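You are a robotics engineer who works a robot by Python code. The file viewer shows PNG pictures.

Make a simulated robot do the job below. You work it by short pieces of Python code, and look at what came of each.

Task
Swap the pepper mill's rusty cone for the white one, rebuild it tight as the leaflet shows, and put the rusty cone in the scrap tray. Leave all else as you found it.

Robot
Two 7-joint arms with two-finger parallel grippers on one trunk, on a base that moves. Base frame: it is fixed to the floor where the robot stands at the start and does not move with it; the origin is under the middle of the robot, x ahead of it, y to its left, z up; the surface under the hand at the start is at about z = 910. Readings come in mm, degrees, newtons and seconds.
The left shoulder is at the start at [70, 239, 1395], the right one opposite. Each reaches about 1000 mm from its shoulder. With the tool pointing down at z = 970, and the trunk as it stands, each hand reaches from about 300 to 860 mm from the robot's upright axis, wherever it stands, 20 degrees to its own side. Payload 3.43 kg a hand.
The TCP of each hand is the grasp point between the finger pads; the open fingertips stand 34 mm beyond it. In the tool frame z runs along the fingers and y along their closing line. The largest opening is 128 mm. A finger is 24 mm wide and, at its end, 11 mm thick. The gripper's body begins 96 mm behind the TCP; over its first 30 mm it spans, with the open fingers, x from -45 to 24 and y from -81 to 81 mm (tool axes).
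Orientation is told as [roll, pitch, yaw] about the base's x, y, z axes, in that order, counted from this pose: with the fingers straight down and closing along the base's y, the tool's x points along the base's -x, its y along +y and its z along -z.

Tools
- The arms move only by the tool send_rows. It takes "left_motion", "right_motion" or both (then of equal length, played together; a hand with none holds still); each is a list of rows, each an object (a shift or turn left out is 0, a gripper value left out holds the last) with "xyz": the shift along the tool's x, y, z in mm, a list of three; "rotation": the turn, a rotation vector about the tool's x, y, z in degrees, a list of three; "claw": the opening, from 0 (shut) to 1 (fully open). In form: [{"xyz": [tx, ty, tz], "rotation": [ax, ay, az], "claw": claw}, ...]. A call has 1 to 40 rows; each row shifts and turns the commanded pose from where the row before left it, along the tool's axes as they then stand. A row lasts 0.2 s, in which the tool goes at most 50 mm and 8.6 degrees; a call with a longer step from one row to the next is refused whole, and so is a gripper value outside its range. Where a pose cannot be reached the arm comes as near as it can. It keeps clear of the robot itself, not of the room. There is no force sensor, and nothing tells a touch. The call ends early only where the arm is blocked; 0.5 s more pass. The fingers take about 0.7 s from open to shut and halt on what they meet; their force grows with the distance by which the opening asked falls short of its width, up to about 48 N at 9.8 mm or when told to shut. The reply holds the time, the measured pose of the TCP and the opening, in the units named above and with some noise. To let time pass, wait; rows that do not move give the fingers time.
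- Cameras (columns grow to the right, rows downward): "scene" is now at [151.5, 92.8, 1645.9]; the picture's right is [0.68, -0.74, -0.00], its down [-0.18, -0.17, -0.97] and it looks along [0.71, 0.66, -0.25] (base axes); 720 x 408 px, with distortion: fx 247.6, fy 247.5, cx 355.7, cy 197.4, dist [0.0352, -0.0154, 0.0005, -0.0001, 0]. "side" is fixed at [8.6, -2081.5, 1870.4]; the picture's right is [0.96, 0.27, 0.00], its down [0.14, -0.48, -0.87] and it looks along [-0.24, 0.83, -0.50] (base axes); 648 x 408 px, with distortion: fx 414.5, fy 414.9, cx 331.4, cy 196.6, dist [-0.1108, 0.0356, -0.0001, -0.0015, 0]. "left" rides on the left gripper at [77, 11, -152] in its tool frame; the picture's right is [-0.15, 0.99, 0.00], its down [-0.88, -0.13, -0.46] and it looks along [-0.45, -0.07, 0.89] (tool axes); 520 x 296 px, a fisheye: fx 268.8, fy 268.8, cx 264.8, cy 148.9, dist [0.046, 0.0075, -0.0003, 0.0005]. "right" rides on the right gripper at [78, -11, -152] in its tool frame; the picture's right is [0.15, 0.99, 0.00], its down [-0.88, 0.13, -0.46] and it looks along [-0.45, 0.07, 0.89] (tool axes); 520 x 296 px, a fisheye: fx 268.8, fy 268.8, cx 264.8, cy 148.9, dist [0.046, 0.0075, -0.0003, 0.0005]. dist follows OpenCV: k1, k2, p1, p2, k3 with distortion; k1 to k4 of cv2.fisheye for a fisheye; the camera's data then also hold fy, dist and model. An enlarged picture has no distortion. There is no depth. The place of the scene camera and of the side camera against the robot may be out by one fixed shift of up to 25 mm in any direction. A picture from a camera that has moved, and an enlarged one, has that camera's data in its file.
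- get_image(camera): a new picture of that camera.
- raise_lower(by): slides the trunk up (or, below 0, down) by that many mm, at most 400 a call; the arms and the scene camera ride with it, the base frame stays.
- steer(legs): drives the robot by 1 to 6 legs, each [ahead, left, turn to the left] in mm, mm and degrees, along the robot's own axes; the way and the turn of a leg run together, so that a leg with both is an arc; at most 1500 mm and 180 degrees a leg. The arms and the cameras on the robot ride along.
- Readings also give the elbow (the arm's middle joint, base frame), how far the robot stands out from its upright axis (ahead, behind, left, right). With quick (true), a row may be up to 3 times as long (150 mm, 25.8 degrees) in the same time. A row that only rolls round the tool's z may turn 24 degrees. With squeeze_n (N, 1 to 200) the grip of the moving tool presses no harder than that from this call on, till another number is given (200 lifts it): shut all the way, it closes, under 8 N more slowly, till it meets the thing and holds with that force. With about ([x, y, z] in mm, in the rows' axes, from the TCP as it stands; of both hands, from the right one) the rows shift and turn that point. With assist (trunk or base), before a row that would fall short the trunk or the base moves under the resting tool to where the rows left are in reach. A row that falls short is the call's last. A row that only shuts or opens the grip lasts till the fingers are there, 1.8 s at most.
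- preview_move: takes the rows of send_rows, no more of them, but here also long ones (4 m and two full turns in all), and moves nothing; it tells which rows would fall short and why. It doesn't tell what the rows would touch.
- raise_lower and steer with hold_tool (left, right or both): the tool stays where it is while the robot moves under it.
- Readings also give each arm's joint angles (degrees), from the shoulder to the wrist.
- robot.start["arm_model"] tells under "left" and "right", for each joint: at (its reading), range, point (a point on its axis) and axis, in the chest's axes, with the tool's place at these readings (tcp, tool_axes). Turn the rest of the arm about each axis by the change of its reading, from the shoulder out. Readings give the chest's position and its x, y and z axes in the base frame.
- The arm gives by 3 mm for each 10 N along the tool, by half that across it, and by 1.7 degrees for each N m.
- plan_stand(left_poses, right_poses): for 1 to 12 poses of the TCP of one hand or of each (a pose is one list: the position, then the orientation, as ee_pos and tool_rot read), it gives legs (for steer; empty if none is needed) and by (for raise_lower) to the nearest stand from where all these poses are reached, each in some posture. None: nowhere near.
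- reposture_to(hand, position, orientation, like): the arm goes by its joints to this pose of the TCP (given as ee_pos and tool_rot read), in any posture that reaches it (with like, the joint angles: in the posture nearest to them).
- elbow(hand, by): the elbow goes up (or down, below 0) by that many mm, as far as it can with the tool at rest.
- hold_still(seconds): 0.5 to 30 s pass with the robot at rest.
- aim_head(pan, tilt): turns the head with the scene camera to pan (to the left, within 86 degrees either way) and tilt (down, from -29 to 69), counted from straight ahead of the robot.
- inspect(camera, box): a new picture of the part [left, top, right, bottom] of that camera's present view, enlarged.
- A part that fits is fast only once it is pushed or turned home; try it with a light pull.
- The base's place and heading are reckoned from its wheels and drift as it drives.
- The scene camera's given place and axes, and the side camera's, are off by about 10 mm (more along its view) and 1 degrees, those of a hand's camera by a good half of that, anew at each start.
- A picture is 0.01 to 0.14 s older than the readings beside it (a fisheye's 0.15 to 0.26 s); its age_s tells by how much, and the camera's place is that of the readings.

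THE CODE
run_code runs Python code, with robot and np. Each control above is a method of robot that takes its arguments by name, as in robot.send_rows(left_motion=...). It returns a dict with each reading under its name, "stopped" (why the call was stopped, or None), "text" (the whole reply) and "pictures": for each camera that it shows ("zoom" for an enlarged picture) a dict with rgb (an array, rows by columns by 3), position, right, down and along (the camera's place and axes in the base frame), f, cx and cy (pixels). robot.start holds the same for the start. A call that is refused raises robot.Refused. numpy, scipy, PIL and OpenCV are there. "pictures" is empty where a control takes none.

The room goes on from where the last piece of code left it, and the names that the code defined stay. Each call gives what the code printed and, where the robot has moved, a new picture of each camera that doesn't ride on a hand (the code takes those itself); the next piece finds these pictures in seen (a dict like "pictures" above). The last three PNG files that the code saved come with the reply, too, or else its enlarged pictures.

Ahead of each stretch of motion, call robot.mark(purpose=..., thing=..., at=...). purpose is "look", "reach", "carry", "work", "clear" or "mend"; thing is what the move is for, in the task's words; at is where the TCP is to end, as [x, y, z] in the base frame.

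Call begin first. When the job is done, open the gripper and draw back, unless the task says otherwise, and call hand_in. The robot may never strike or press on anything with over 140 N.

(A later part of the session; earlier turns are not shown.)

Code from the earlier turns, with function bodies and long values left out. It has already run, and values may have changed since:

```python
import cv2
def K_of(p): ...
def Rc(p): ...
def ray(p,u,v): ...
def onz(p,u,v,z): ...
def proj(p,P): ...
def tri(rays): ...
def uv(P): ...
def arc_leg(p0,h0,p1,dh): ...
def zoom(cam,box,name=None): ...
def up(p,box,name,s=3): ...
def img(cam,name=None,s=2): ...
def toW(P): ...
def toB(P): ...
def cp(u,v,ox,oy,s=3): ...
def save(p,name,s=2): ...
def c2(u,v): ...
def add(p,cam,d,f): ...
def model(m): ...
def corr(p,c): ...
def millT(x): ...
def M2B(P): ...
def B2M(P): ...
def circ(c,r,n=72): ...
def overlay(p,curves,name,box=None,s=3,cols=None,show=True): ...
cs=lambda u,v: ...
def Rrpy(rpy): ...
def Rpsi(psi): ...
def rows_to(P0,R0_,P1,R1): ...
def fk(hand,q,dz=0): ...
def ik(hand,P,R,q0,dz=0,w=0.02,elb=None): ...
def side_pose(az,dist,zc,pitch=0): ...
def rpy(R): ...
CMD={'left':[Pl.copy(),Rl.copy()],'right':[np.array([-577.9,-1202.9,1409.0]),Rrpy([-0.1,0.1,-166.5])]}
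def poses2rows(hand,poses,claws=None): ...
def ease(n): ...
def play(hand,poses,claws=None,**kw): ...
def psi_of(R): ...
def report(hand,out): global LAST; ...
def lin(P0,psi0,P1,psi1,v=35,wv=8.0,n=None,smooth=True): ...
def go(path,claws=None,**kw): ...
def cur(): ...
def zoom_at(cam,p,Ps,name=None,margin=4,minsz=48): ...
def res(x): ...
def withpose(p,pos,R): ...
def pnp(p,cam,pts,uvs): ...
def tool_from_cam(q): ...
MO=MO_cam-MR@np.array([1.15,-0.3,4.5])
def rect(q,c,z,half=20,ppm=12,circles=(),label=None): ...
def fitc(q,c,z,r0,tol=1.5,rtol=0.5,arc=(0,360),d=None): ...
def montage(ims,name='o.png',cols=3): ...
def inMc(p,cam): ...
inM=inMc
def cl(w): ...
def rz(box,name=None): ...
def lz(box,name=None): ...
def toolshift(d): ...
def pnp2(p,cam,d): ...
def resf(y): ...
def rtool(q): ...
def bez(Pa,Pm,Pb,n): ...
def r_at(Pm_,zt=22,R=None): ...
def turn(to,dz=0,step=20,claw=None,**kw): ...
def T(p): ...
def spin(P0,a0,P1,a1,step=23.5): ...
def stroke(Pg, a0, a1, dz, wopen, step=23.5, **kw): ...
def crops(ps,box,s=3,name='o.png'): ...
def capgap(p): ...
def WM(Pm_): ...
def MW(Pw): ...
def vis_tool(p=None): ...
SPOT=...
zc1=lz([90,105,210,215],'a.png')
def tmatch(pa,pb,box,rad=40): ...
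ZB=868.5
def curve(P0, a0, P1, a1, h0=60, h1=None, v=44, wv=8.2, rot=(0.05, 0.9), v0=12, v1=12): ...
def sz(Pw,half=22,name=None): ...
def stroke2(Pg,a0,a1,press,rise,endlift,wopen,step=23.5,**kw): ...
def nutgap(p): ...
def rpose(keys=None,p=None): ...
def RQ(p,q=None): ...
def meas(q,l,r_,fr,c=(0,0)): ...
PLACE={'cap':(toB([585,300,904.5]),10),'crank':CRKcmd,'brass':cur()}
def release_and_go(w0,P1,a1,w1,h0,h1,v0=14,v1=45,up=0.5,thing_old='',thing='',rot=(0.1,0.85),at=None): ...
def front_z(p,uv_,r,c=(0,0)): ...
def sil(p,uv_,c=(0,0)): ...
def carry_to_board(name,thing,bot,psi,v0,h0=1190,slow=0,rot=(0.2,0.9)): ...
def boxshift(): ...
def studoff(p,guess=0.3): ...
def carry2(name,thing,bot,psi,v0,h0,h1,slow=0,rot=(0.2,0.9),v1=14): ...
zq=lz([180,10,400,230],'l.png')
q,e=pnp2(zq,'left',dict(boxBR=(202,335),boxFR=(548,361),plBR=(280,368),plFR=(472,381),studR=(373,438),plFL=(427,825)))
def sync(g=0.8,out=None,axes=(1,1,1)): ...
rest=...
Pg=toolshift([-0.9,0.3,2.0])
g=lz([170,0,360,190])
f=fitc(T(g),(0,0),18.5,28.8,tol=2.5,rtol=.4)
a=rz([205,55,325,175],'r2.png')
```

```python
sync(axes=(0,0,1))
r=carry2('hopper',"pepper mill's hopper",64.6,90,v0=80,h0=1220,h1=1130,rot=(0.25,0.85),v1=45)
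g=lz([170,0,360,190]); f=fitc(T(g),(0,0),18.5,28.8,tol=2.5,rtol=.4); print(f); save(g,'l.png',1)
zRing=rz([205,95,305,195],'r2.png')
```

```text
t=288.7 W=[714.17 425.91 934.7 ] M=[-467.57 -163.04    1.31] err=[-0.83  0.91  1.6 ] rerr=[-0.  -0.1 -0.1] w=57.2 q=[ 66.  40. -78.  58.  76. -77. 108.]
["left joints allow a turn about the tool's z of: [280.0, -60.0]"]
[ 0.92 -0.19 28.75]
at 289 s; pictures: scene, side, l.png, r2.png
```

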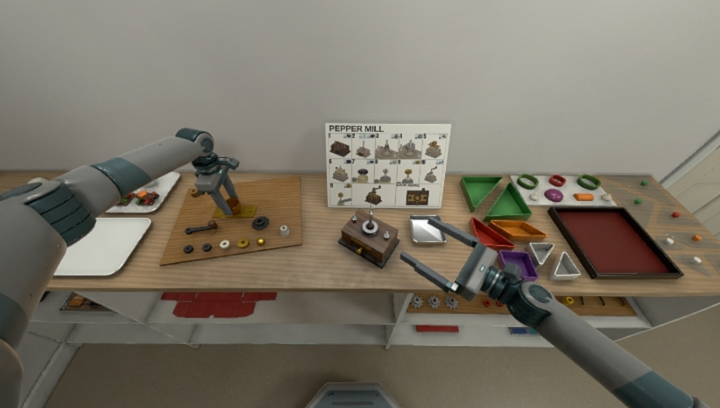

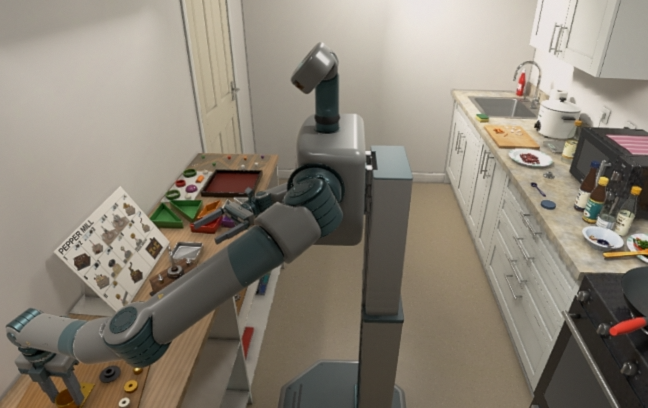

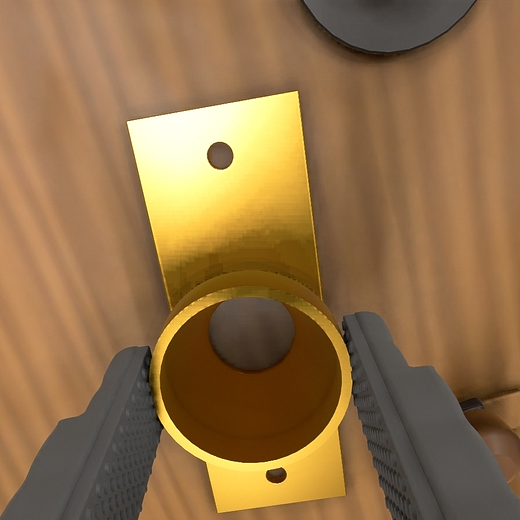

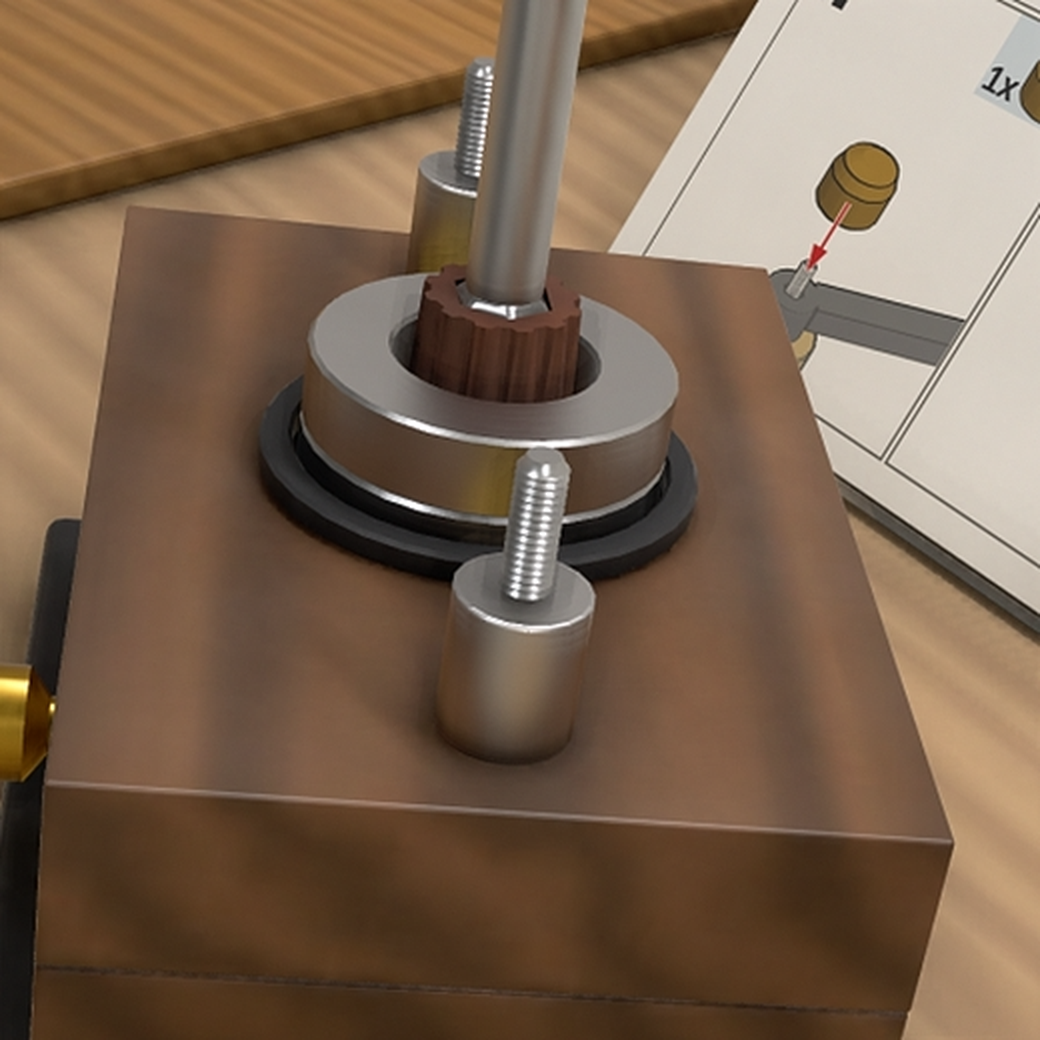

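```python
qRR,e=pnp2(zRing,'right',dict(boxFL=(127,206),boxBL=(765,268),boxFR=(45,782),boxBR=(954,842),studR=(543,456),studL=(486,65))); print(qRR['position'],e)
q=qRR
print('ring',meas(q,(304,360),(678,400),[(482,440),(475,519)]))
print('seat',meas(q,(258,450),(699,490),[(465,558),(462,580)]))
print('cone',meas(q,(421,290),(582,308),[(497,328)]))
print('shaft',meas(q,(487,100),(573,105),[]),'post',meas(q,(450,600),(596,612),[(520,627)],(58,0)))
rest=release_and_go(70,M2B([0,0,41.5]),56,58,1130,1200,v0=42,v1=120,up=-1,thing_old="pepper mill's hopper",thing="pepper mill's ring",rot=(0.1,0.6))
print('at rest',fitc(T(rest),(0,0),18.5,28.8,tol=2.5,rtol=.4)); PLACE['hopper']=(PLACE['hopper'][0]+[0,0,-1],PLACE['hopper'][1])
g=lz([190,60,330,200]); f=fitc(T(g),(0,0),24,23.5,tol=2.5,rtol=.8); print(f); a=rz([205,85,315,195])
montage([rest['rgb'],g['rgb'],a['rgb']])
```

```text
[313.18 -37.35 174.01] 0.6393864020261529
ring (array([24.17,  0.21]), [18.3, 7.3])
seat (array([28.94,  0.25]), [4.4, 1.2])
cone (array([10.26,  0.05]), [26.7])
shaft (array([5.23, 0.13]), []) post (array([8.08, 0.26]), [18.5])
t=289.9 W=[712.73 424.61 930.9 ] M=[-465.68 -163.51   -2.49] err=[-2.27 -0.39 -1.2 ] rerr=[-0.1 -0.1 -0.1] w=70.2 q=[ 66.  40. -78.  58.  76. -76. 108.]
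["left joints allow a turn about the tool's z of: [280.0, -60.0]"]
t=296.2 W=[588.96 -52.97 976.  ] M=[-0.4   0.56 42.61] err=[0.69 0.02 1.11] rerr=[-0.3  0.  -0. ] w=57.8 q=[ 69.   7. -87.  83.  69. -88. 131.]
["left joints allow a turn about the tool's z of: [300.0, -60.0]"]
at rest [-1.44 -0.27 29.31]
[-1.02 -0.14 23.41]
at 296 s; pictures: scene, side, o.png
```

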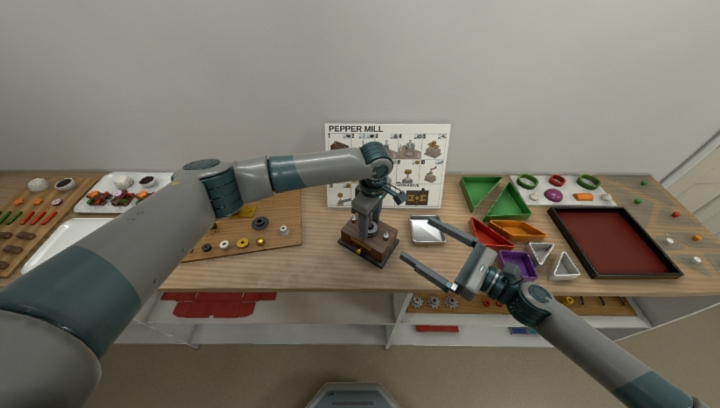

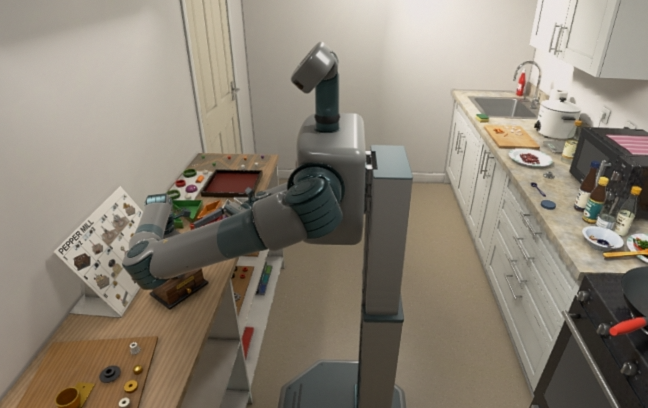

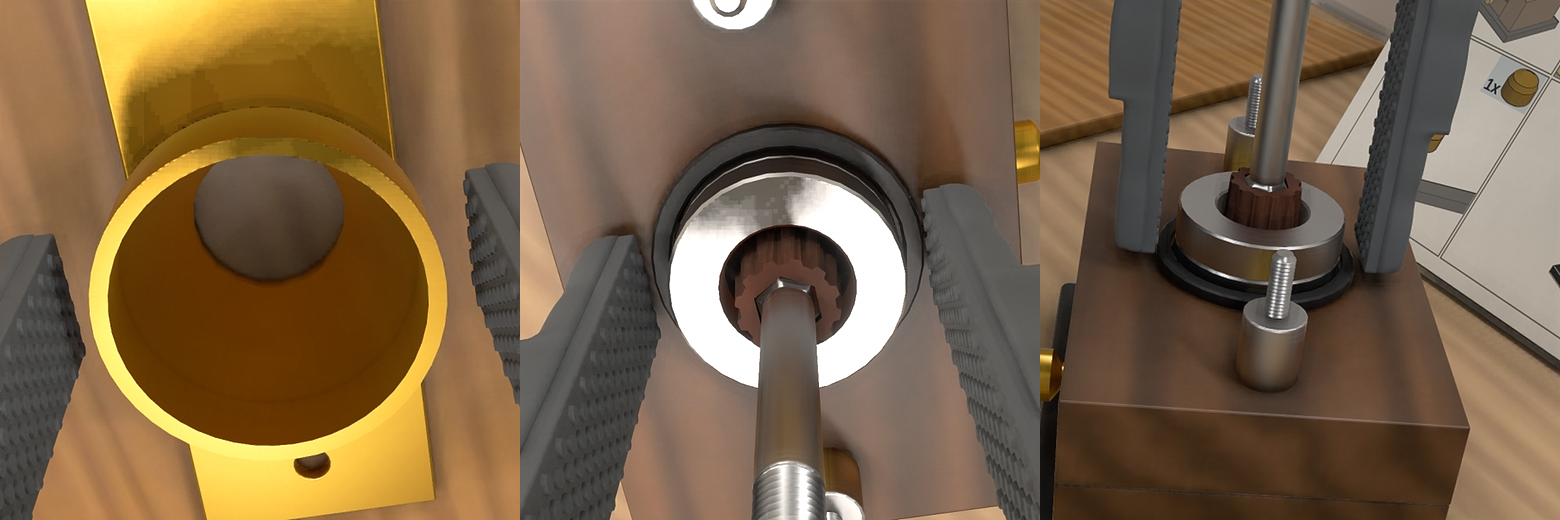

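```python
ringSeat=g; ringSeatS=a
P,a=cur(); Pg=toolshift([-0.7,0.1,0.5])
robot.mark(purpose="carry",thing="pepper mill's ring",at=list(map(float,toB([*SPOT['ring'],912]))))
r=go([(Pg,a),(Pg,a)]+[(Pg+[0,0,z],a) for z in (3,9,18,30,45)],[None,0]+[None]*5)
g=lz([190,60,330,200]); f=fitc(T(g),(0,0),23.5,23.5,tol=2.5,rtol=.8); print(f); ringH=g; a=rz([205,75,305,175],'r2.png'); ringS=a
```

```text
t=298.2 W=[ 588.83  -51.81 1019.2 ] M=[-1.29 -0.19 85.81] err=[ 0.25  0.54 -0.19] rerr=[-0.4 -0.  -0. ] w=47.2 q=[ 72.   8. -86.  86.  72. -91. 133.]
["left joints allow a turn about the tool's z of: [300.0, -40.0]"]
[-0.02 -0.3  23.4 ]
at 298 s; pictures: scene, side, r2.png
```

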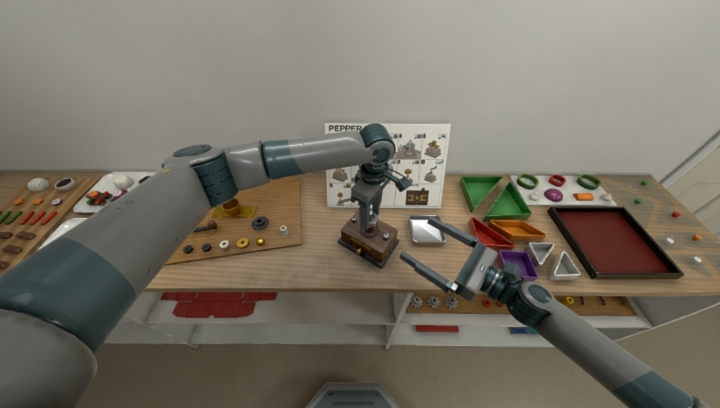

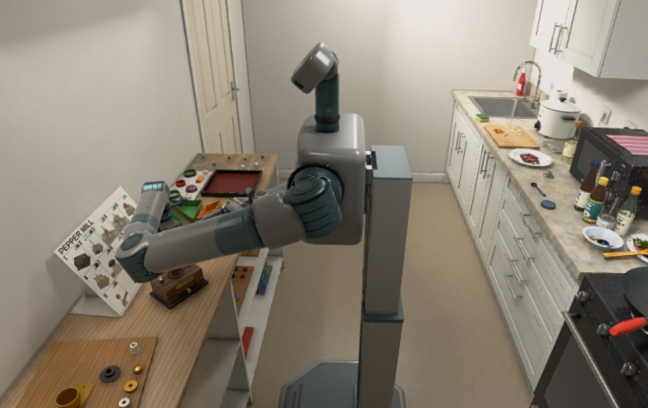

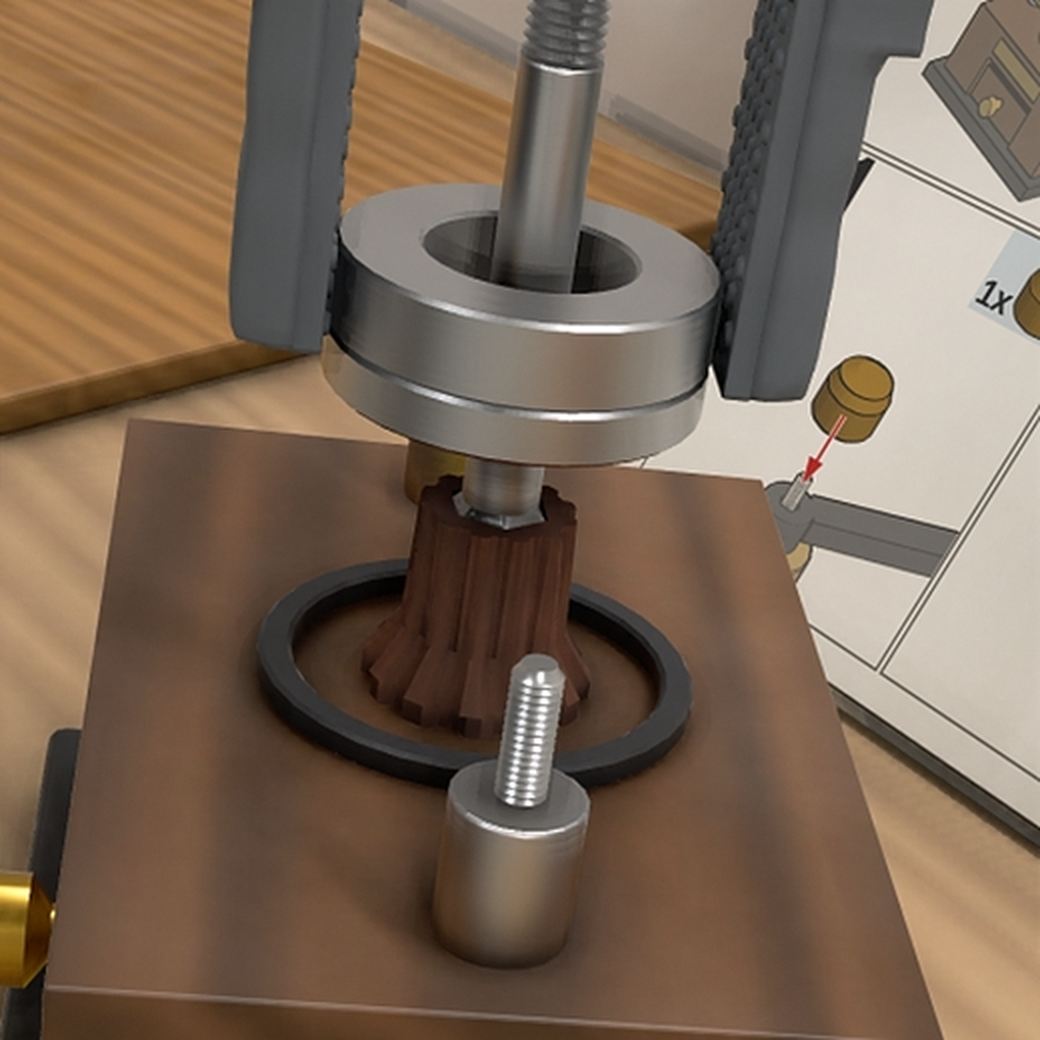

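```python
SPOT['ring']=(735,275); SPOT['rusty']=(685,217)
r=carry2('ring',"pepper mill's ring",42.8,56,v0=88,h0=1190,h1=1100,rot=(0.25,0.85),v1=30)
g=lz([190,60,330,200]); print('in hand',fitc(T(g),(0,0),23.5,23.5,tol=2.5,rtol=.8))
zRusty=rz([225,100,295,170])
rest=release_and_go(58,M2B([0,0,46.5]),56,33,1130,1200,v0=25,v1=115,up=0.5,thing_old="pepper mill's ring",thing="rusty cone",rot=(0.1,0.6))
print('at rest',fitc(T(rest),(0,0),23.5,23.5,tol=2.5,rtol=.8))
g=lz([220,95,300,175]); a=rz([215,90,305,180]); rustG=g
montage([rest['rgb'],g['rgb'],a['rgb']])
```

```text
t=302.6 W=[733.78 275.17 911.7 ] M=[-353.48  -62.59  -21.69] err=[-1.22  0.17  0.4 ] rerr=[-0.4 -0.  -0. ] w=47.2 q=[ 67.  28. -82.  57.  74. -76.  86.]
["left joints allow a turn about the tool's z of: [250.0, -90.0]"]
in hand [ 0.5  -0.21 23.69]
t=303.1 W=[734.03 276.65 912.8 ] M=[-354.85  -63.2   -20.59] err=[-0.97  1.65  1.  ] rerr=[-0.4 -0.  -0. ] w=58.5 q=[ 67.  27. -82.  57.  74. -76.  86.]
["left joints allow a turn about the tool's z of: [250.0, -90.0]"]
t=307.8 W=[587.82 -53.42 980.4 ] M=[ 0.6  -0.13 47.01] err=[-0.45 -0.43  0.51] rerr=[-0.2  0.1  0. ] w=33.3 q=[ 69.   8. -87.  83.  69. -88. 132.]
["left joints allow a turn about the tool's z of: [300.0, -60.0]"]
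at rest [ 1.51 -0.14 23.1 ]
at 308 s; pictures: scene, side, o.png
```

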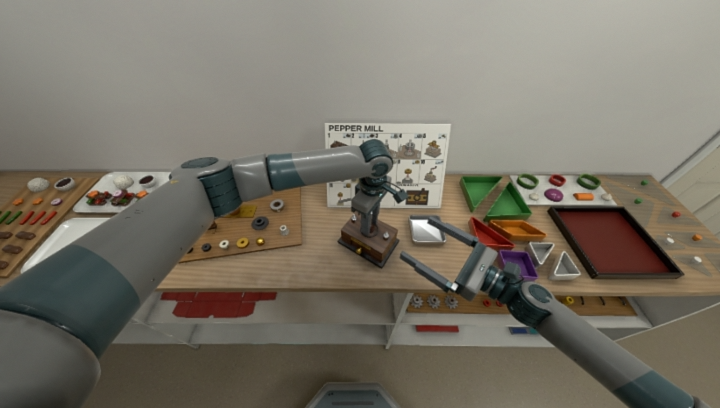

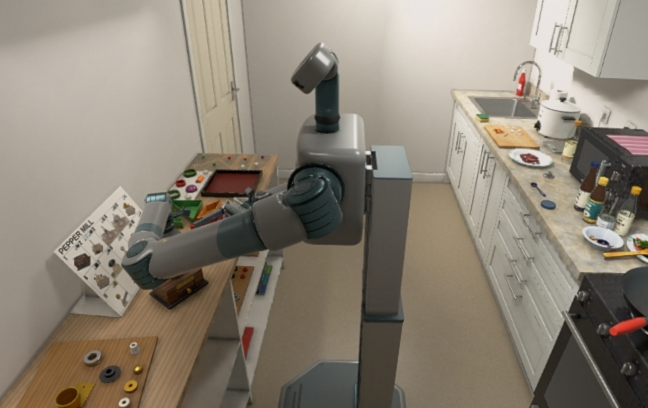

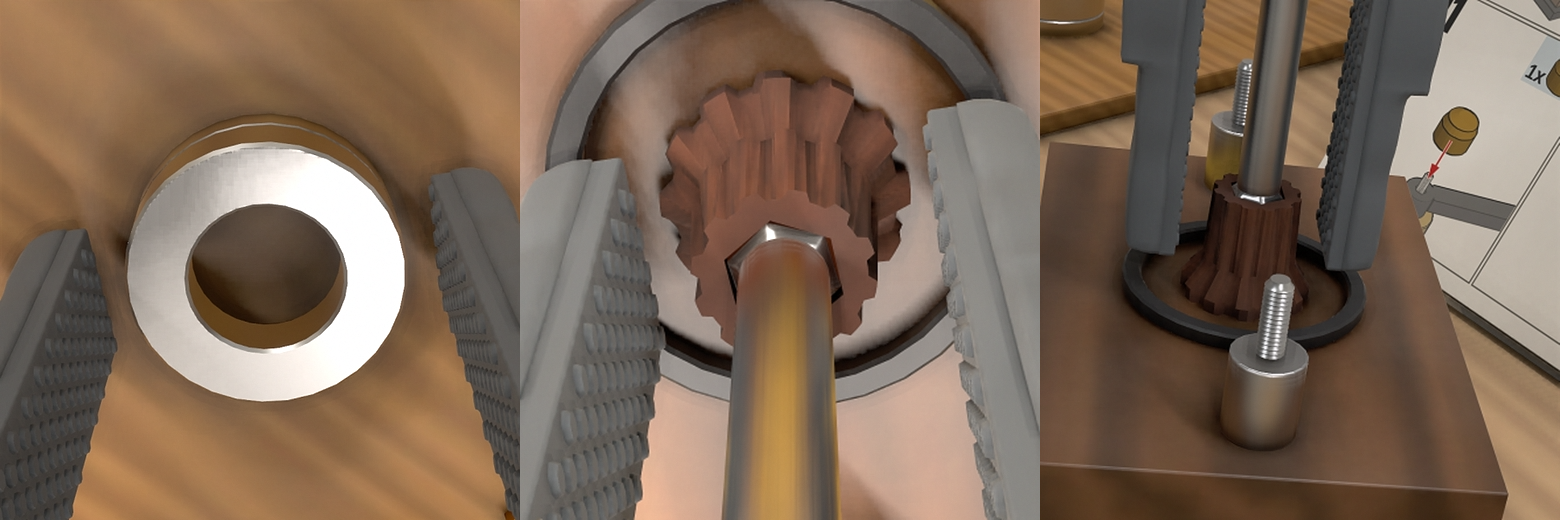

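```python
def grid_rect(q,c,z,half,ppm,label=None,polys=()):
    im=rect(q,c,z,half,ppm,label=label); n=im.shape[0]
    for k in np.arange(-int(half)//2*2,half,2):
        x=int(round((k+half)*ppm)); 
        cv2.line(im,(x,n-6),(x,n-1),(0,255,255),1); cv2.line(im,(0,n-1-x),(6,n-1-x),(0,255,255),1)
    for pl_,col in polys:
        pts=np.stack([(pl_[:,0]-c[0]+half)*ppm-.5,(c[1]+half-pl_[:,1])*ppm-.5],1)
        cv2.polylines(im,[np.round(pts*16).astype(np.int32)],True,col,1,cv2.LINE_AA,4)
    return im
def hexp(c,af,ang):
    a=np.radians(ang+60*np.arange(6)); return np.array(c[:2])+af/np.sqrt(3)*np.stack([np.cos(a),np.sin(a)],1)
f=fitc(T(g),(0,0),20.3,10.0,tol=2,rtol=.6); print(f)
gw=lz([200,60,330,190])
montage([grid_rect(T(g),(0,0),20.3,14,25)])
```

```text
[ 0.42 -0.78 10.09]
at 308 s; pictures: o.png
```

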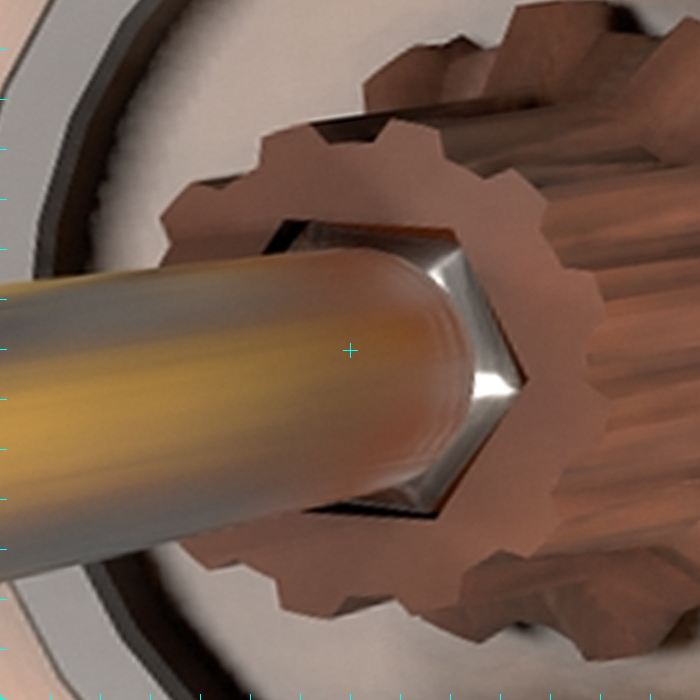

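```python
P,a=cur(); Pg=toolshift([0.3,-0.6,0]); a-=2
robot.mark(purpose="carry",thing="rusty cone",at=list(map(float,toB([*SPOT['rusty'],916]))))
r=go([(Pg,a),(Pg,a)]+[(Pg+[0,0,z],a) for z in (3,8,15,24,34)],[None,0]+[None]*5)
g=lz([220,95,300,175]); rustH=g; a=rz([215,70,315,170],'r2.png'); print(fitc(T(g),(0,0),20.3,10.0,tol=2,rtol=.6))
```

```text
t=309.8 W=[ 587.49  -51.38 1014.1 ] M=[-0.9  -1.54 80.71] err=[-1.11  2.19  0.21] rerr=[-0.1  0.  -0.2] w=20.0 q=[ 72.   8. -86.  86.  72. -90. 131.]
["left joints allow a turn about the tool's z of: [300.0, -60.0]"]
[-0.73 -0.24 10.18]
at 310 s; pictures: scene, side, r2.png
```

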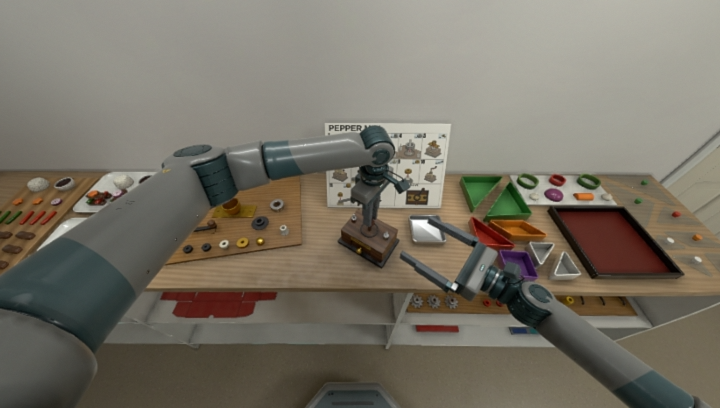

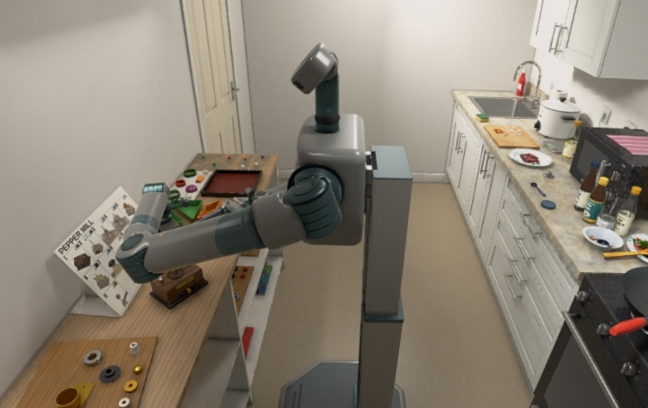

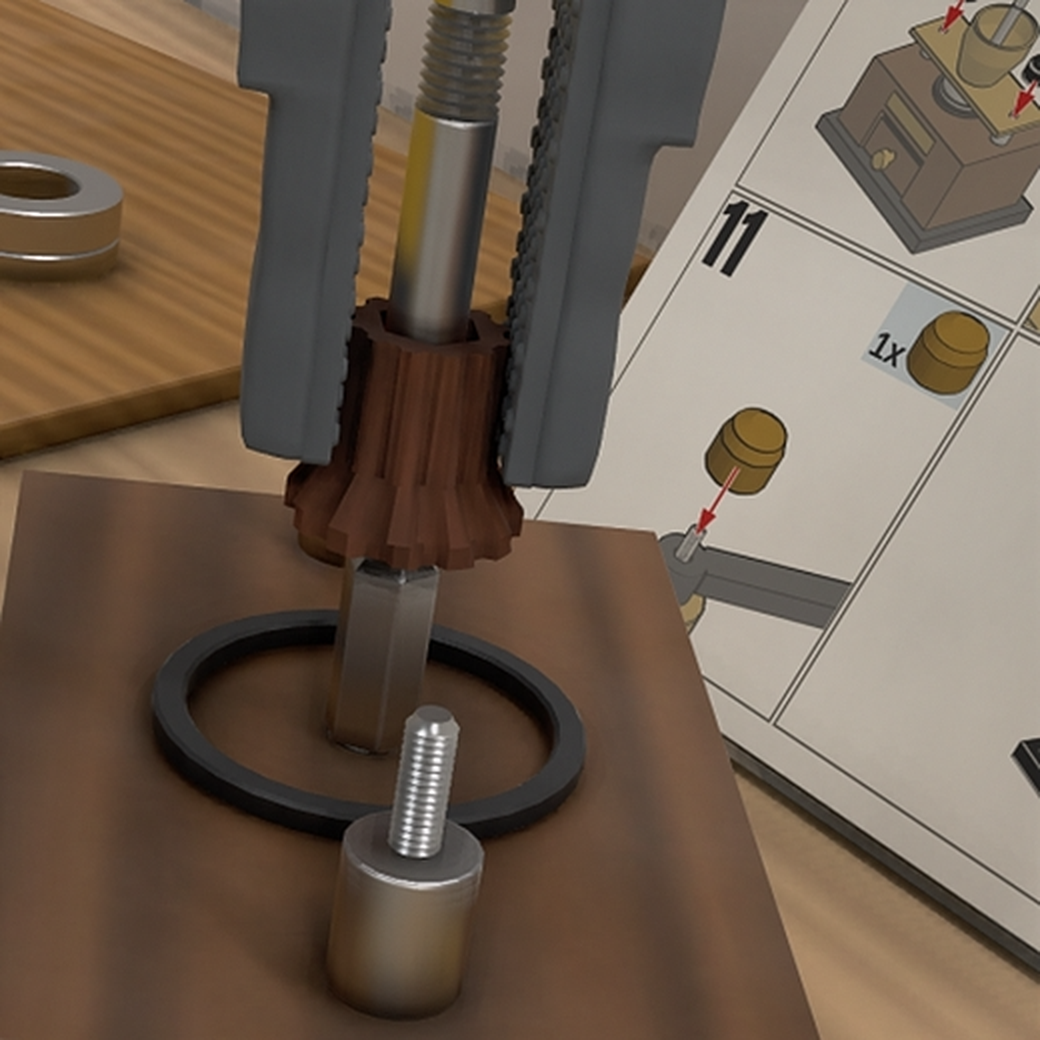

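```python
P,a=cur(); r=go(lin(P,a,M2B([0.4,0,180]),a,v=16))
a_=rz([215,20,335,140]); b_=rz([205,95,305,195]); g=lz([220,95,300,175]); montage([a_['rgb'],b_['rgb'],g['rgb']])
```

```text
t=311.8 W=[ 589.07  -52.08 1114.3 ] M=[ -1.21   0.16 180.91] err=[1.03 1.25 0.91] rerr=[-0.1  0.  -0.2] w=20.0 q=[ 79.   8. -81.  89.  79. -97. 134.]
["left joints allow a turn about the tool's z of: [300.0, -40.0]"]
at 312 s; pictures: scene, side, o.png
```

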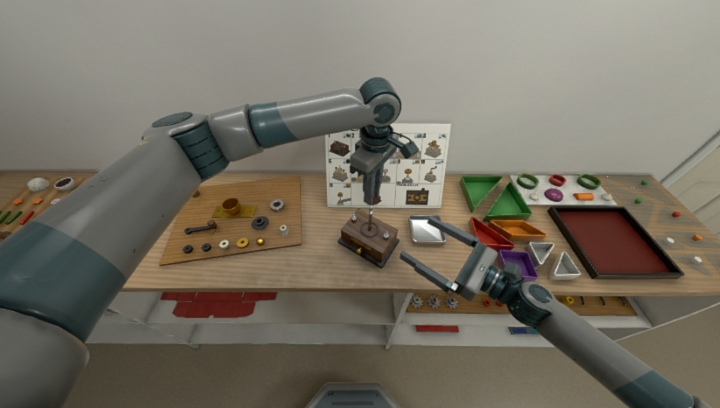

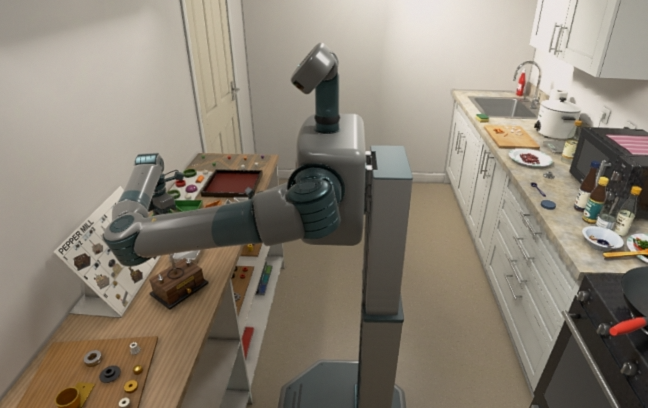

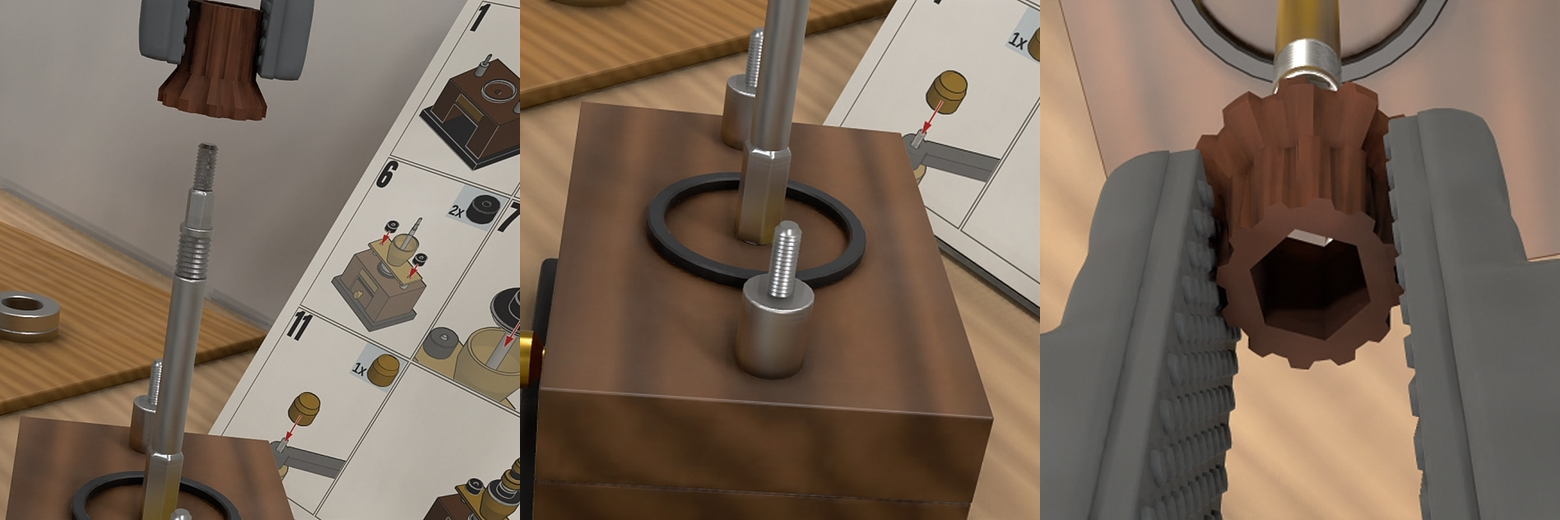

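```python
qz=inM(zc1,'left'); hv=np.array([WM(onz(qz,*c2(*u),896.4-MO[2])) for u in [(692,673),(762,693),(778,746),(733,779),(668,756),(648,707)]]); c=hv.mean(0)
an=np.degrees(np.arctan2(hv[:,1]-c[1],hv[:,0]-c[0])); print(c,an%60,np.linalg.norm(hv-c,axis=1)); hexW=np.mean((an+30)%60-30); print(hexW)
r=carry2('rusty',"rusty cone",47.3,54,v0=4,h0=1150,h1=1090,rot=(0.25,0.85),v1=35)
g=lz([220,95,300,175]); print('in hand',fitc(T(g),(0,0),20.3,10.0,tol=2,rtol=.6)); pl=img('left','l.png'); WC=c
```

```text
[625.25 231.21 896.4 ] [10.91  7.45  9.22  9.06  6.49 10.51] [6.56 6.85 6.65 6.72 6.46 6.66]
8.937074350643655
t=315.2 W=[685.22 218.61 917.3 ] M=[-279.44  -71.27  -16.09] err=[0.22 1.61 1.5 ] rerr=[-0.1  0.  -0.2] w=20.0 q=[ 66.  29. -84.  73.  71. -78.  98.]
["left joints allow a turn about the tool's z of: [270.0, -80.0]"]
in hand [-0.67 -0.24 10.17]
at 315 s; pictures: scene, side, l.png
```

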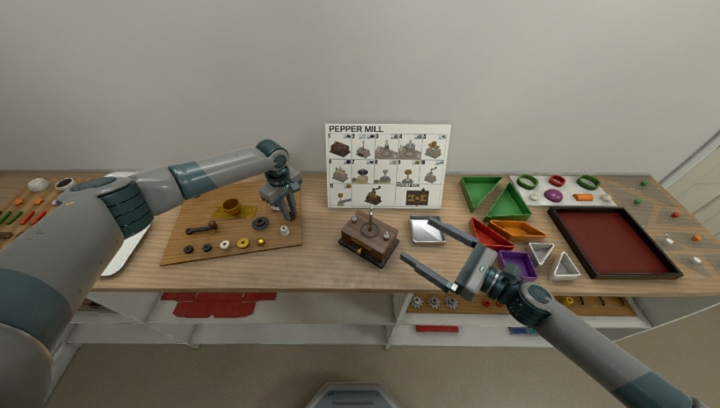

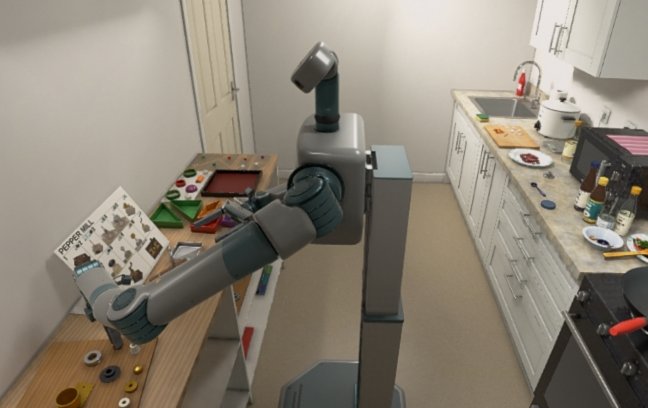

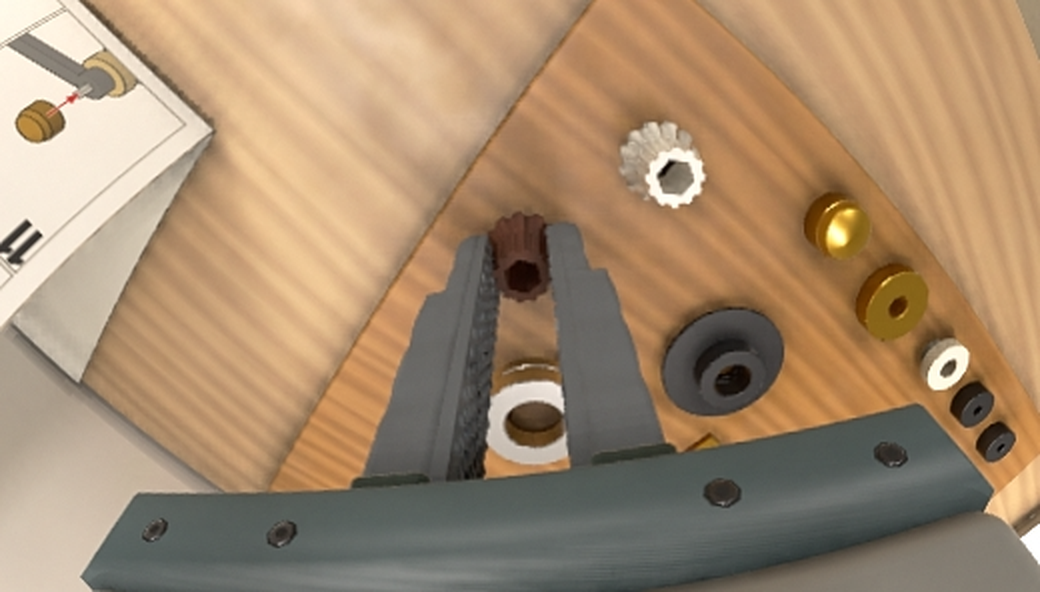

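```python
Pt=onz(T(pl),*c2(675,176),20.3); Pw=np.array(LAST['left_ee_pos'])+CMD['left'][1]@Pt; print(toW(Pw))
wc=(toW(Pw)[:2]+WC[:2])/2
rest=None
P,a=cur(); robot.mark(purpose="clear",thing="rusty cone",at=list(map(float,P+[0,0,30])))
go([(P,a)],[cl(33)]); rest=lz([220,95,300,175]); print('at rest',fitc(T(rest),(0,0),20.3,10.0,tol=2,rtol=.6))
Pt=toB([*wc,ZB+47.3]); robot.mark(purpose="reach",thing="white cone",at=list(map(float,Pt)))
path=curve(P,a,Pt,69,h0=958,h1=958,v0=20,v1=20,v=22); r=go(path)
g=lz([220,95,300,175]); f=fitc(T(g),(0,0),20.3,10.0,tol=2.5,rtol=.6); print(f)
montage([grid_rect(T(g),(0,0),20.3,18,20,polys=[(hexp(f,11.6,0),(255,0,0))]),g['rgb']])
```

```text
[624.94 228.27 897.  ]
t=315.7 W=[684.76 218.41 916.4 ] M=[-279.02  -71.55  -16.99] err=[-0.24  1.41  0.6 ] rerr=[-0.2  0.  -0.2] w=32.8 q=[ 66.  29. -84.  72.  71. -78.  98.]
["left joints allow a turn about the tool's z of: [270.0, -80.0]"]
at rest [-0.13  0.09 10.09]
t=318.2 W=[624.44 231.05 915.9 ] M=[-255.81 -128.64  -17.49] err=[-0.66  1.31  0.1 ] rerr=[-0.1 -0.1 -0.1] w=32.8 q=[ 63.  36. -84.  88.  68. -79. 121.]
["left joints allow a turn about the tool's z of: [290.0, -50.0]"]
[ 0.6  -0.21 10.13]
at 318 s; pictures: scene, side, o.png
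```

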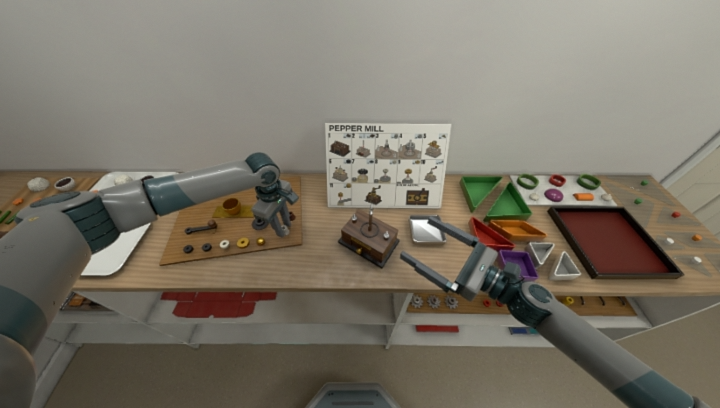

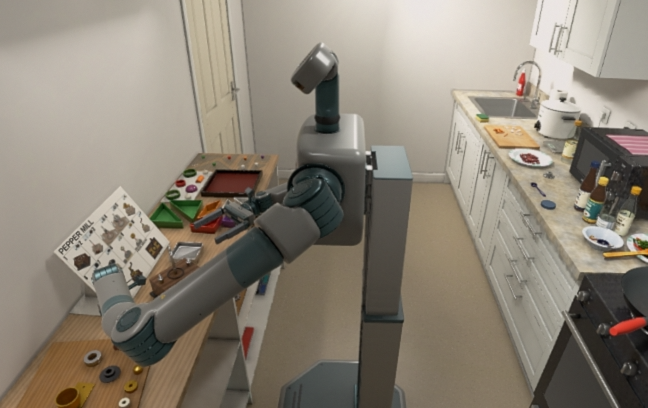

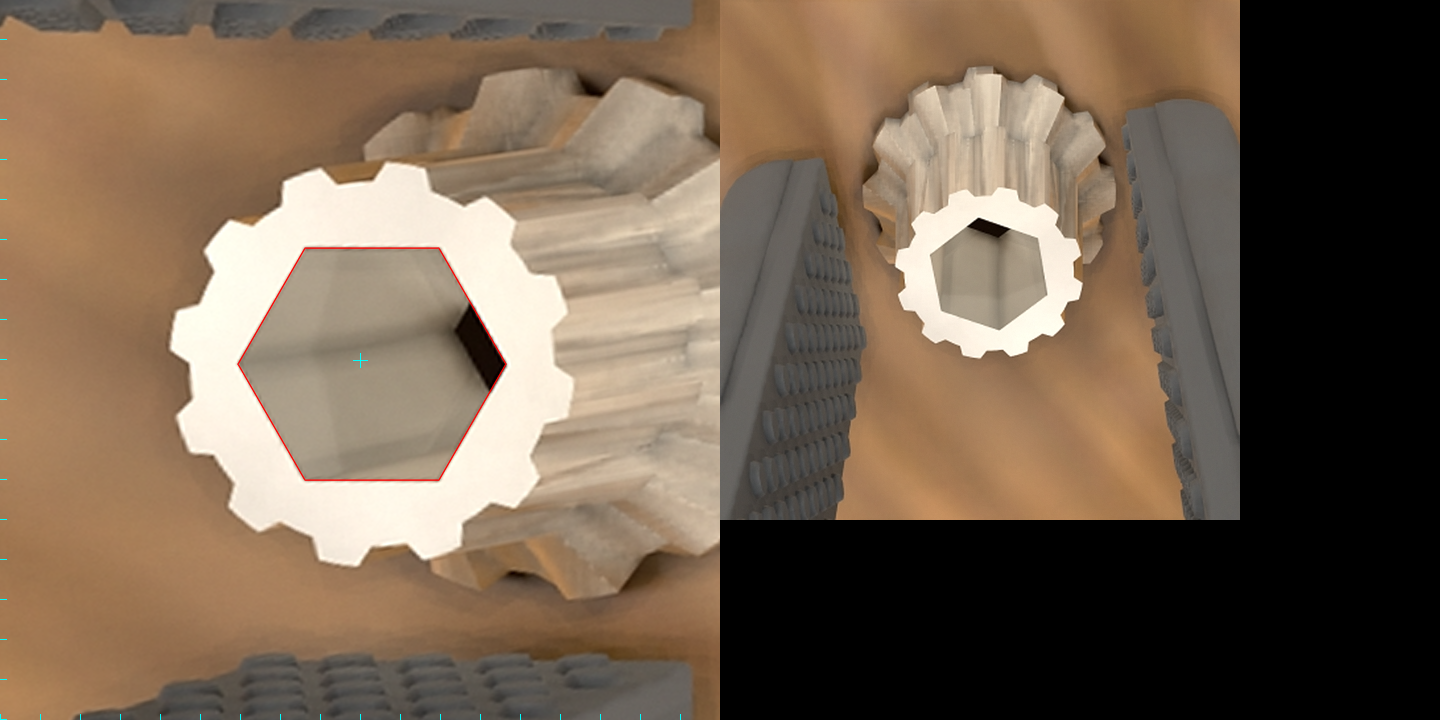

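```python
P,a=cur(); Pg=toolshift([0.5,0,0])
robot.mark(purpose="carry",thing="white cone",at=list(map(float,M2B([0,0,47]))))
r=go([(Pg,a),(Pg,a)],[None,0])
path=curve(Pg,a,M2B([-18,-2,186]),54,h0=1060,h1=1135,v0=35,v1=0); print([tuple(int(v) for v in np.round(B2M(p))) for p,a in path]); r=go(path)
g=lz([220,95,300,175]); f=fitc(T(g),(0,0),20.3,10.0,tol=2.5,rtol=.6); print(f); whH=g
gw=lz([190,0,340,150],'l.png'); a_=rz([215,20,335,140],'r2.png')
montage([grid_rect(T(g),(0,0),20.3,14,20,polys=[(hexp(f,11.6,0),(255,0,0))])])
```

```text
t=318.9 W=[623.94 229.01 916.  ] M=[-253.84 -127.91  -17.39] err=[-0.97 -0.27  0.2 ] rerr=[-0.2 -0.1 -0.1] w=19.8 q=[ 63.  36. -84.  87.  68. -79. 121.]
["left joints allow a turn about the tool's z of: [290.0, -50.0]"]
[(-255, -127, -7), (-255, -127, 12), (-252, -126, 39), (-238, -118, 68), (-215, -106, 94), (-187, -92, 118), (-156, -75, 138), (-125, -58, 154), (-94, -42, 168), (-66, -28, 178), (-43, -15, 185), (-26, -6, 188), (-18, -2, 186)]
t=322.1 W=[ 596.63  -37.85 1120.  ] M=[-17.23  -1.52 186.61] err=[-0.03 -0.91  0.61] rerr=[-0.3 -0.1 -0.2] w=19.8 q=[ 79.  10. -80.  89.  79. -98. 132.]
["left joints allow a turn about the tool's z of: [300.0, -40.0]"]
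[ 0.19 -0.19 10.11]
at 322 s; pictures: scene, side, l.png, r2.png, o.png
```

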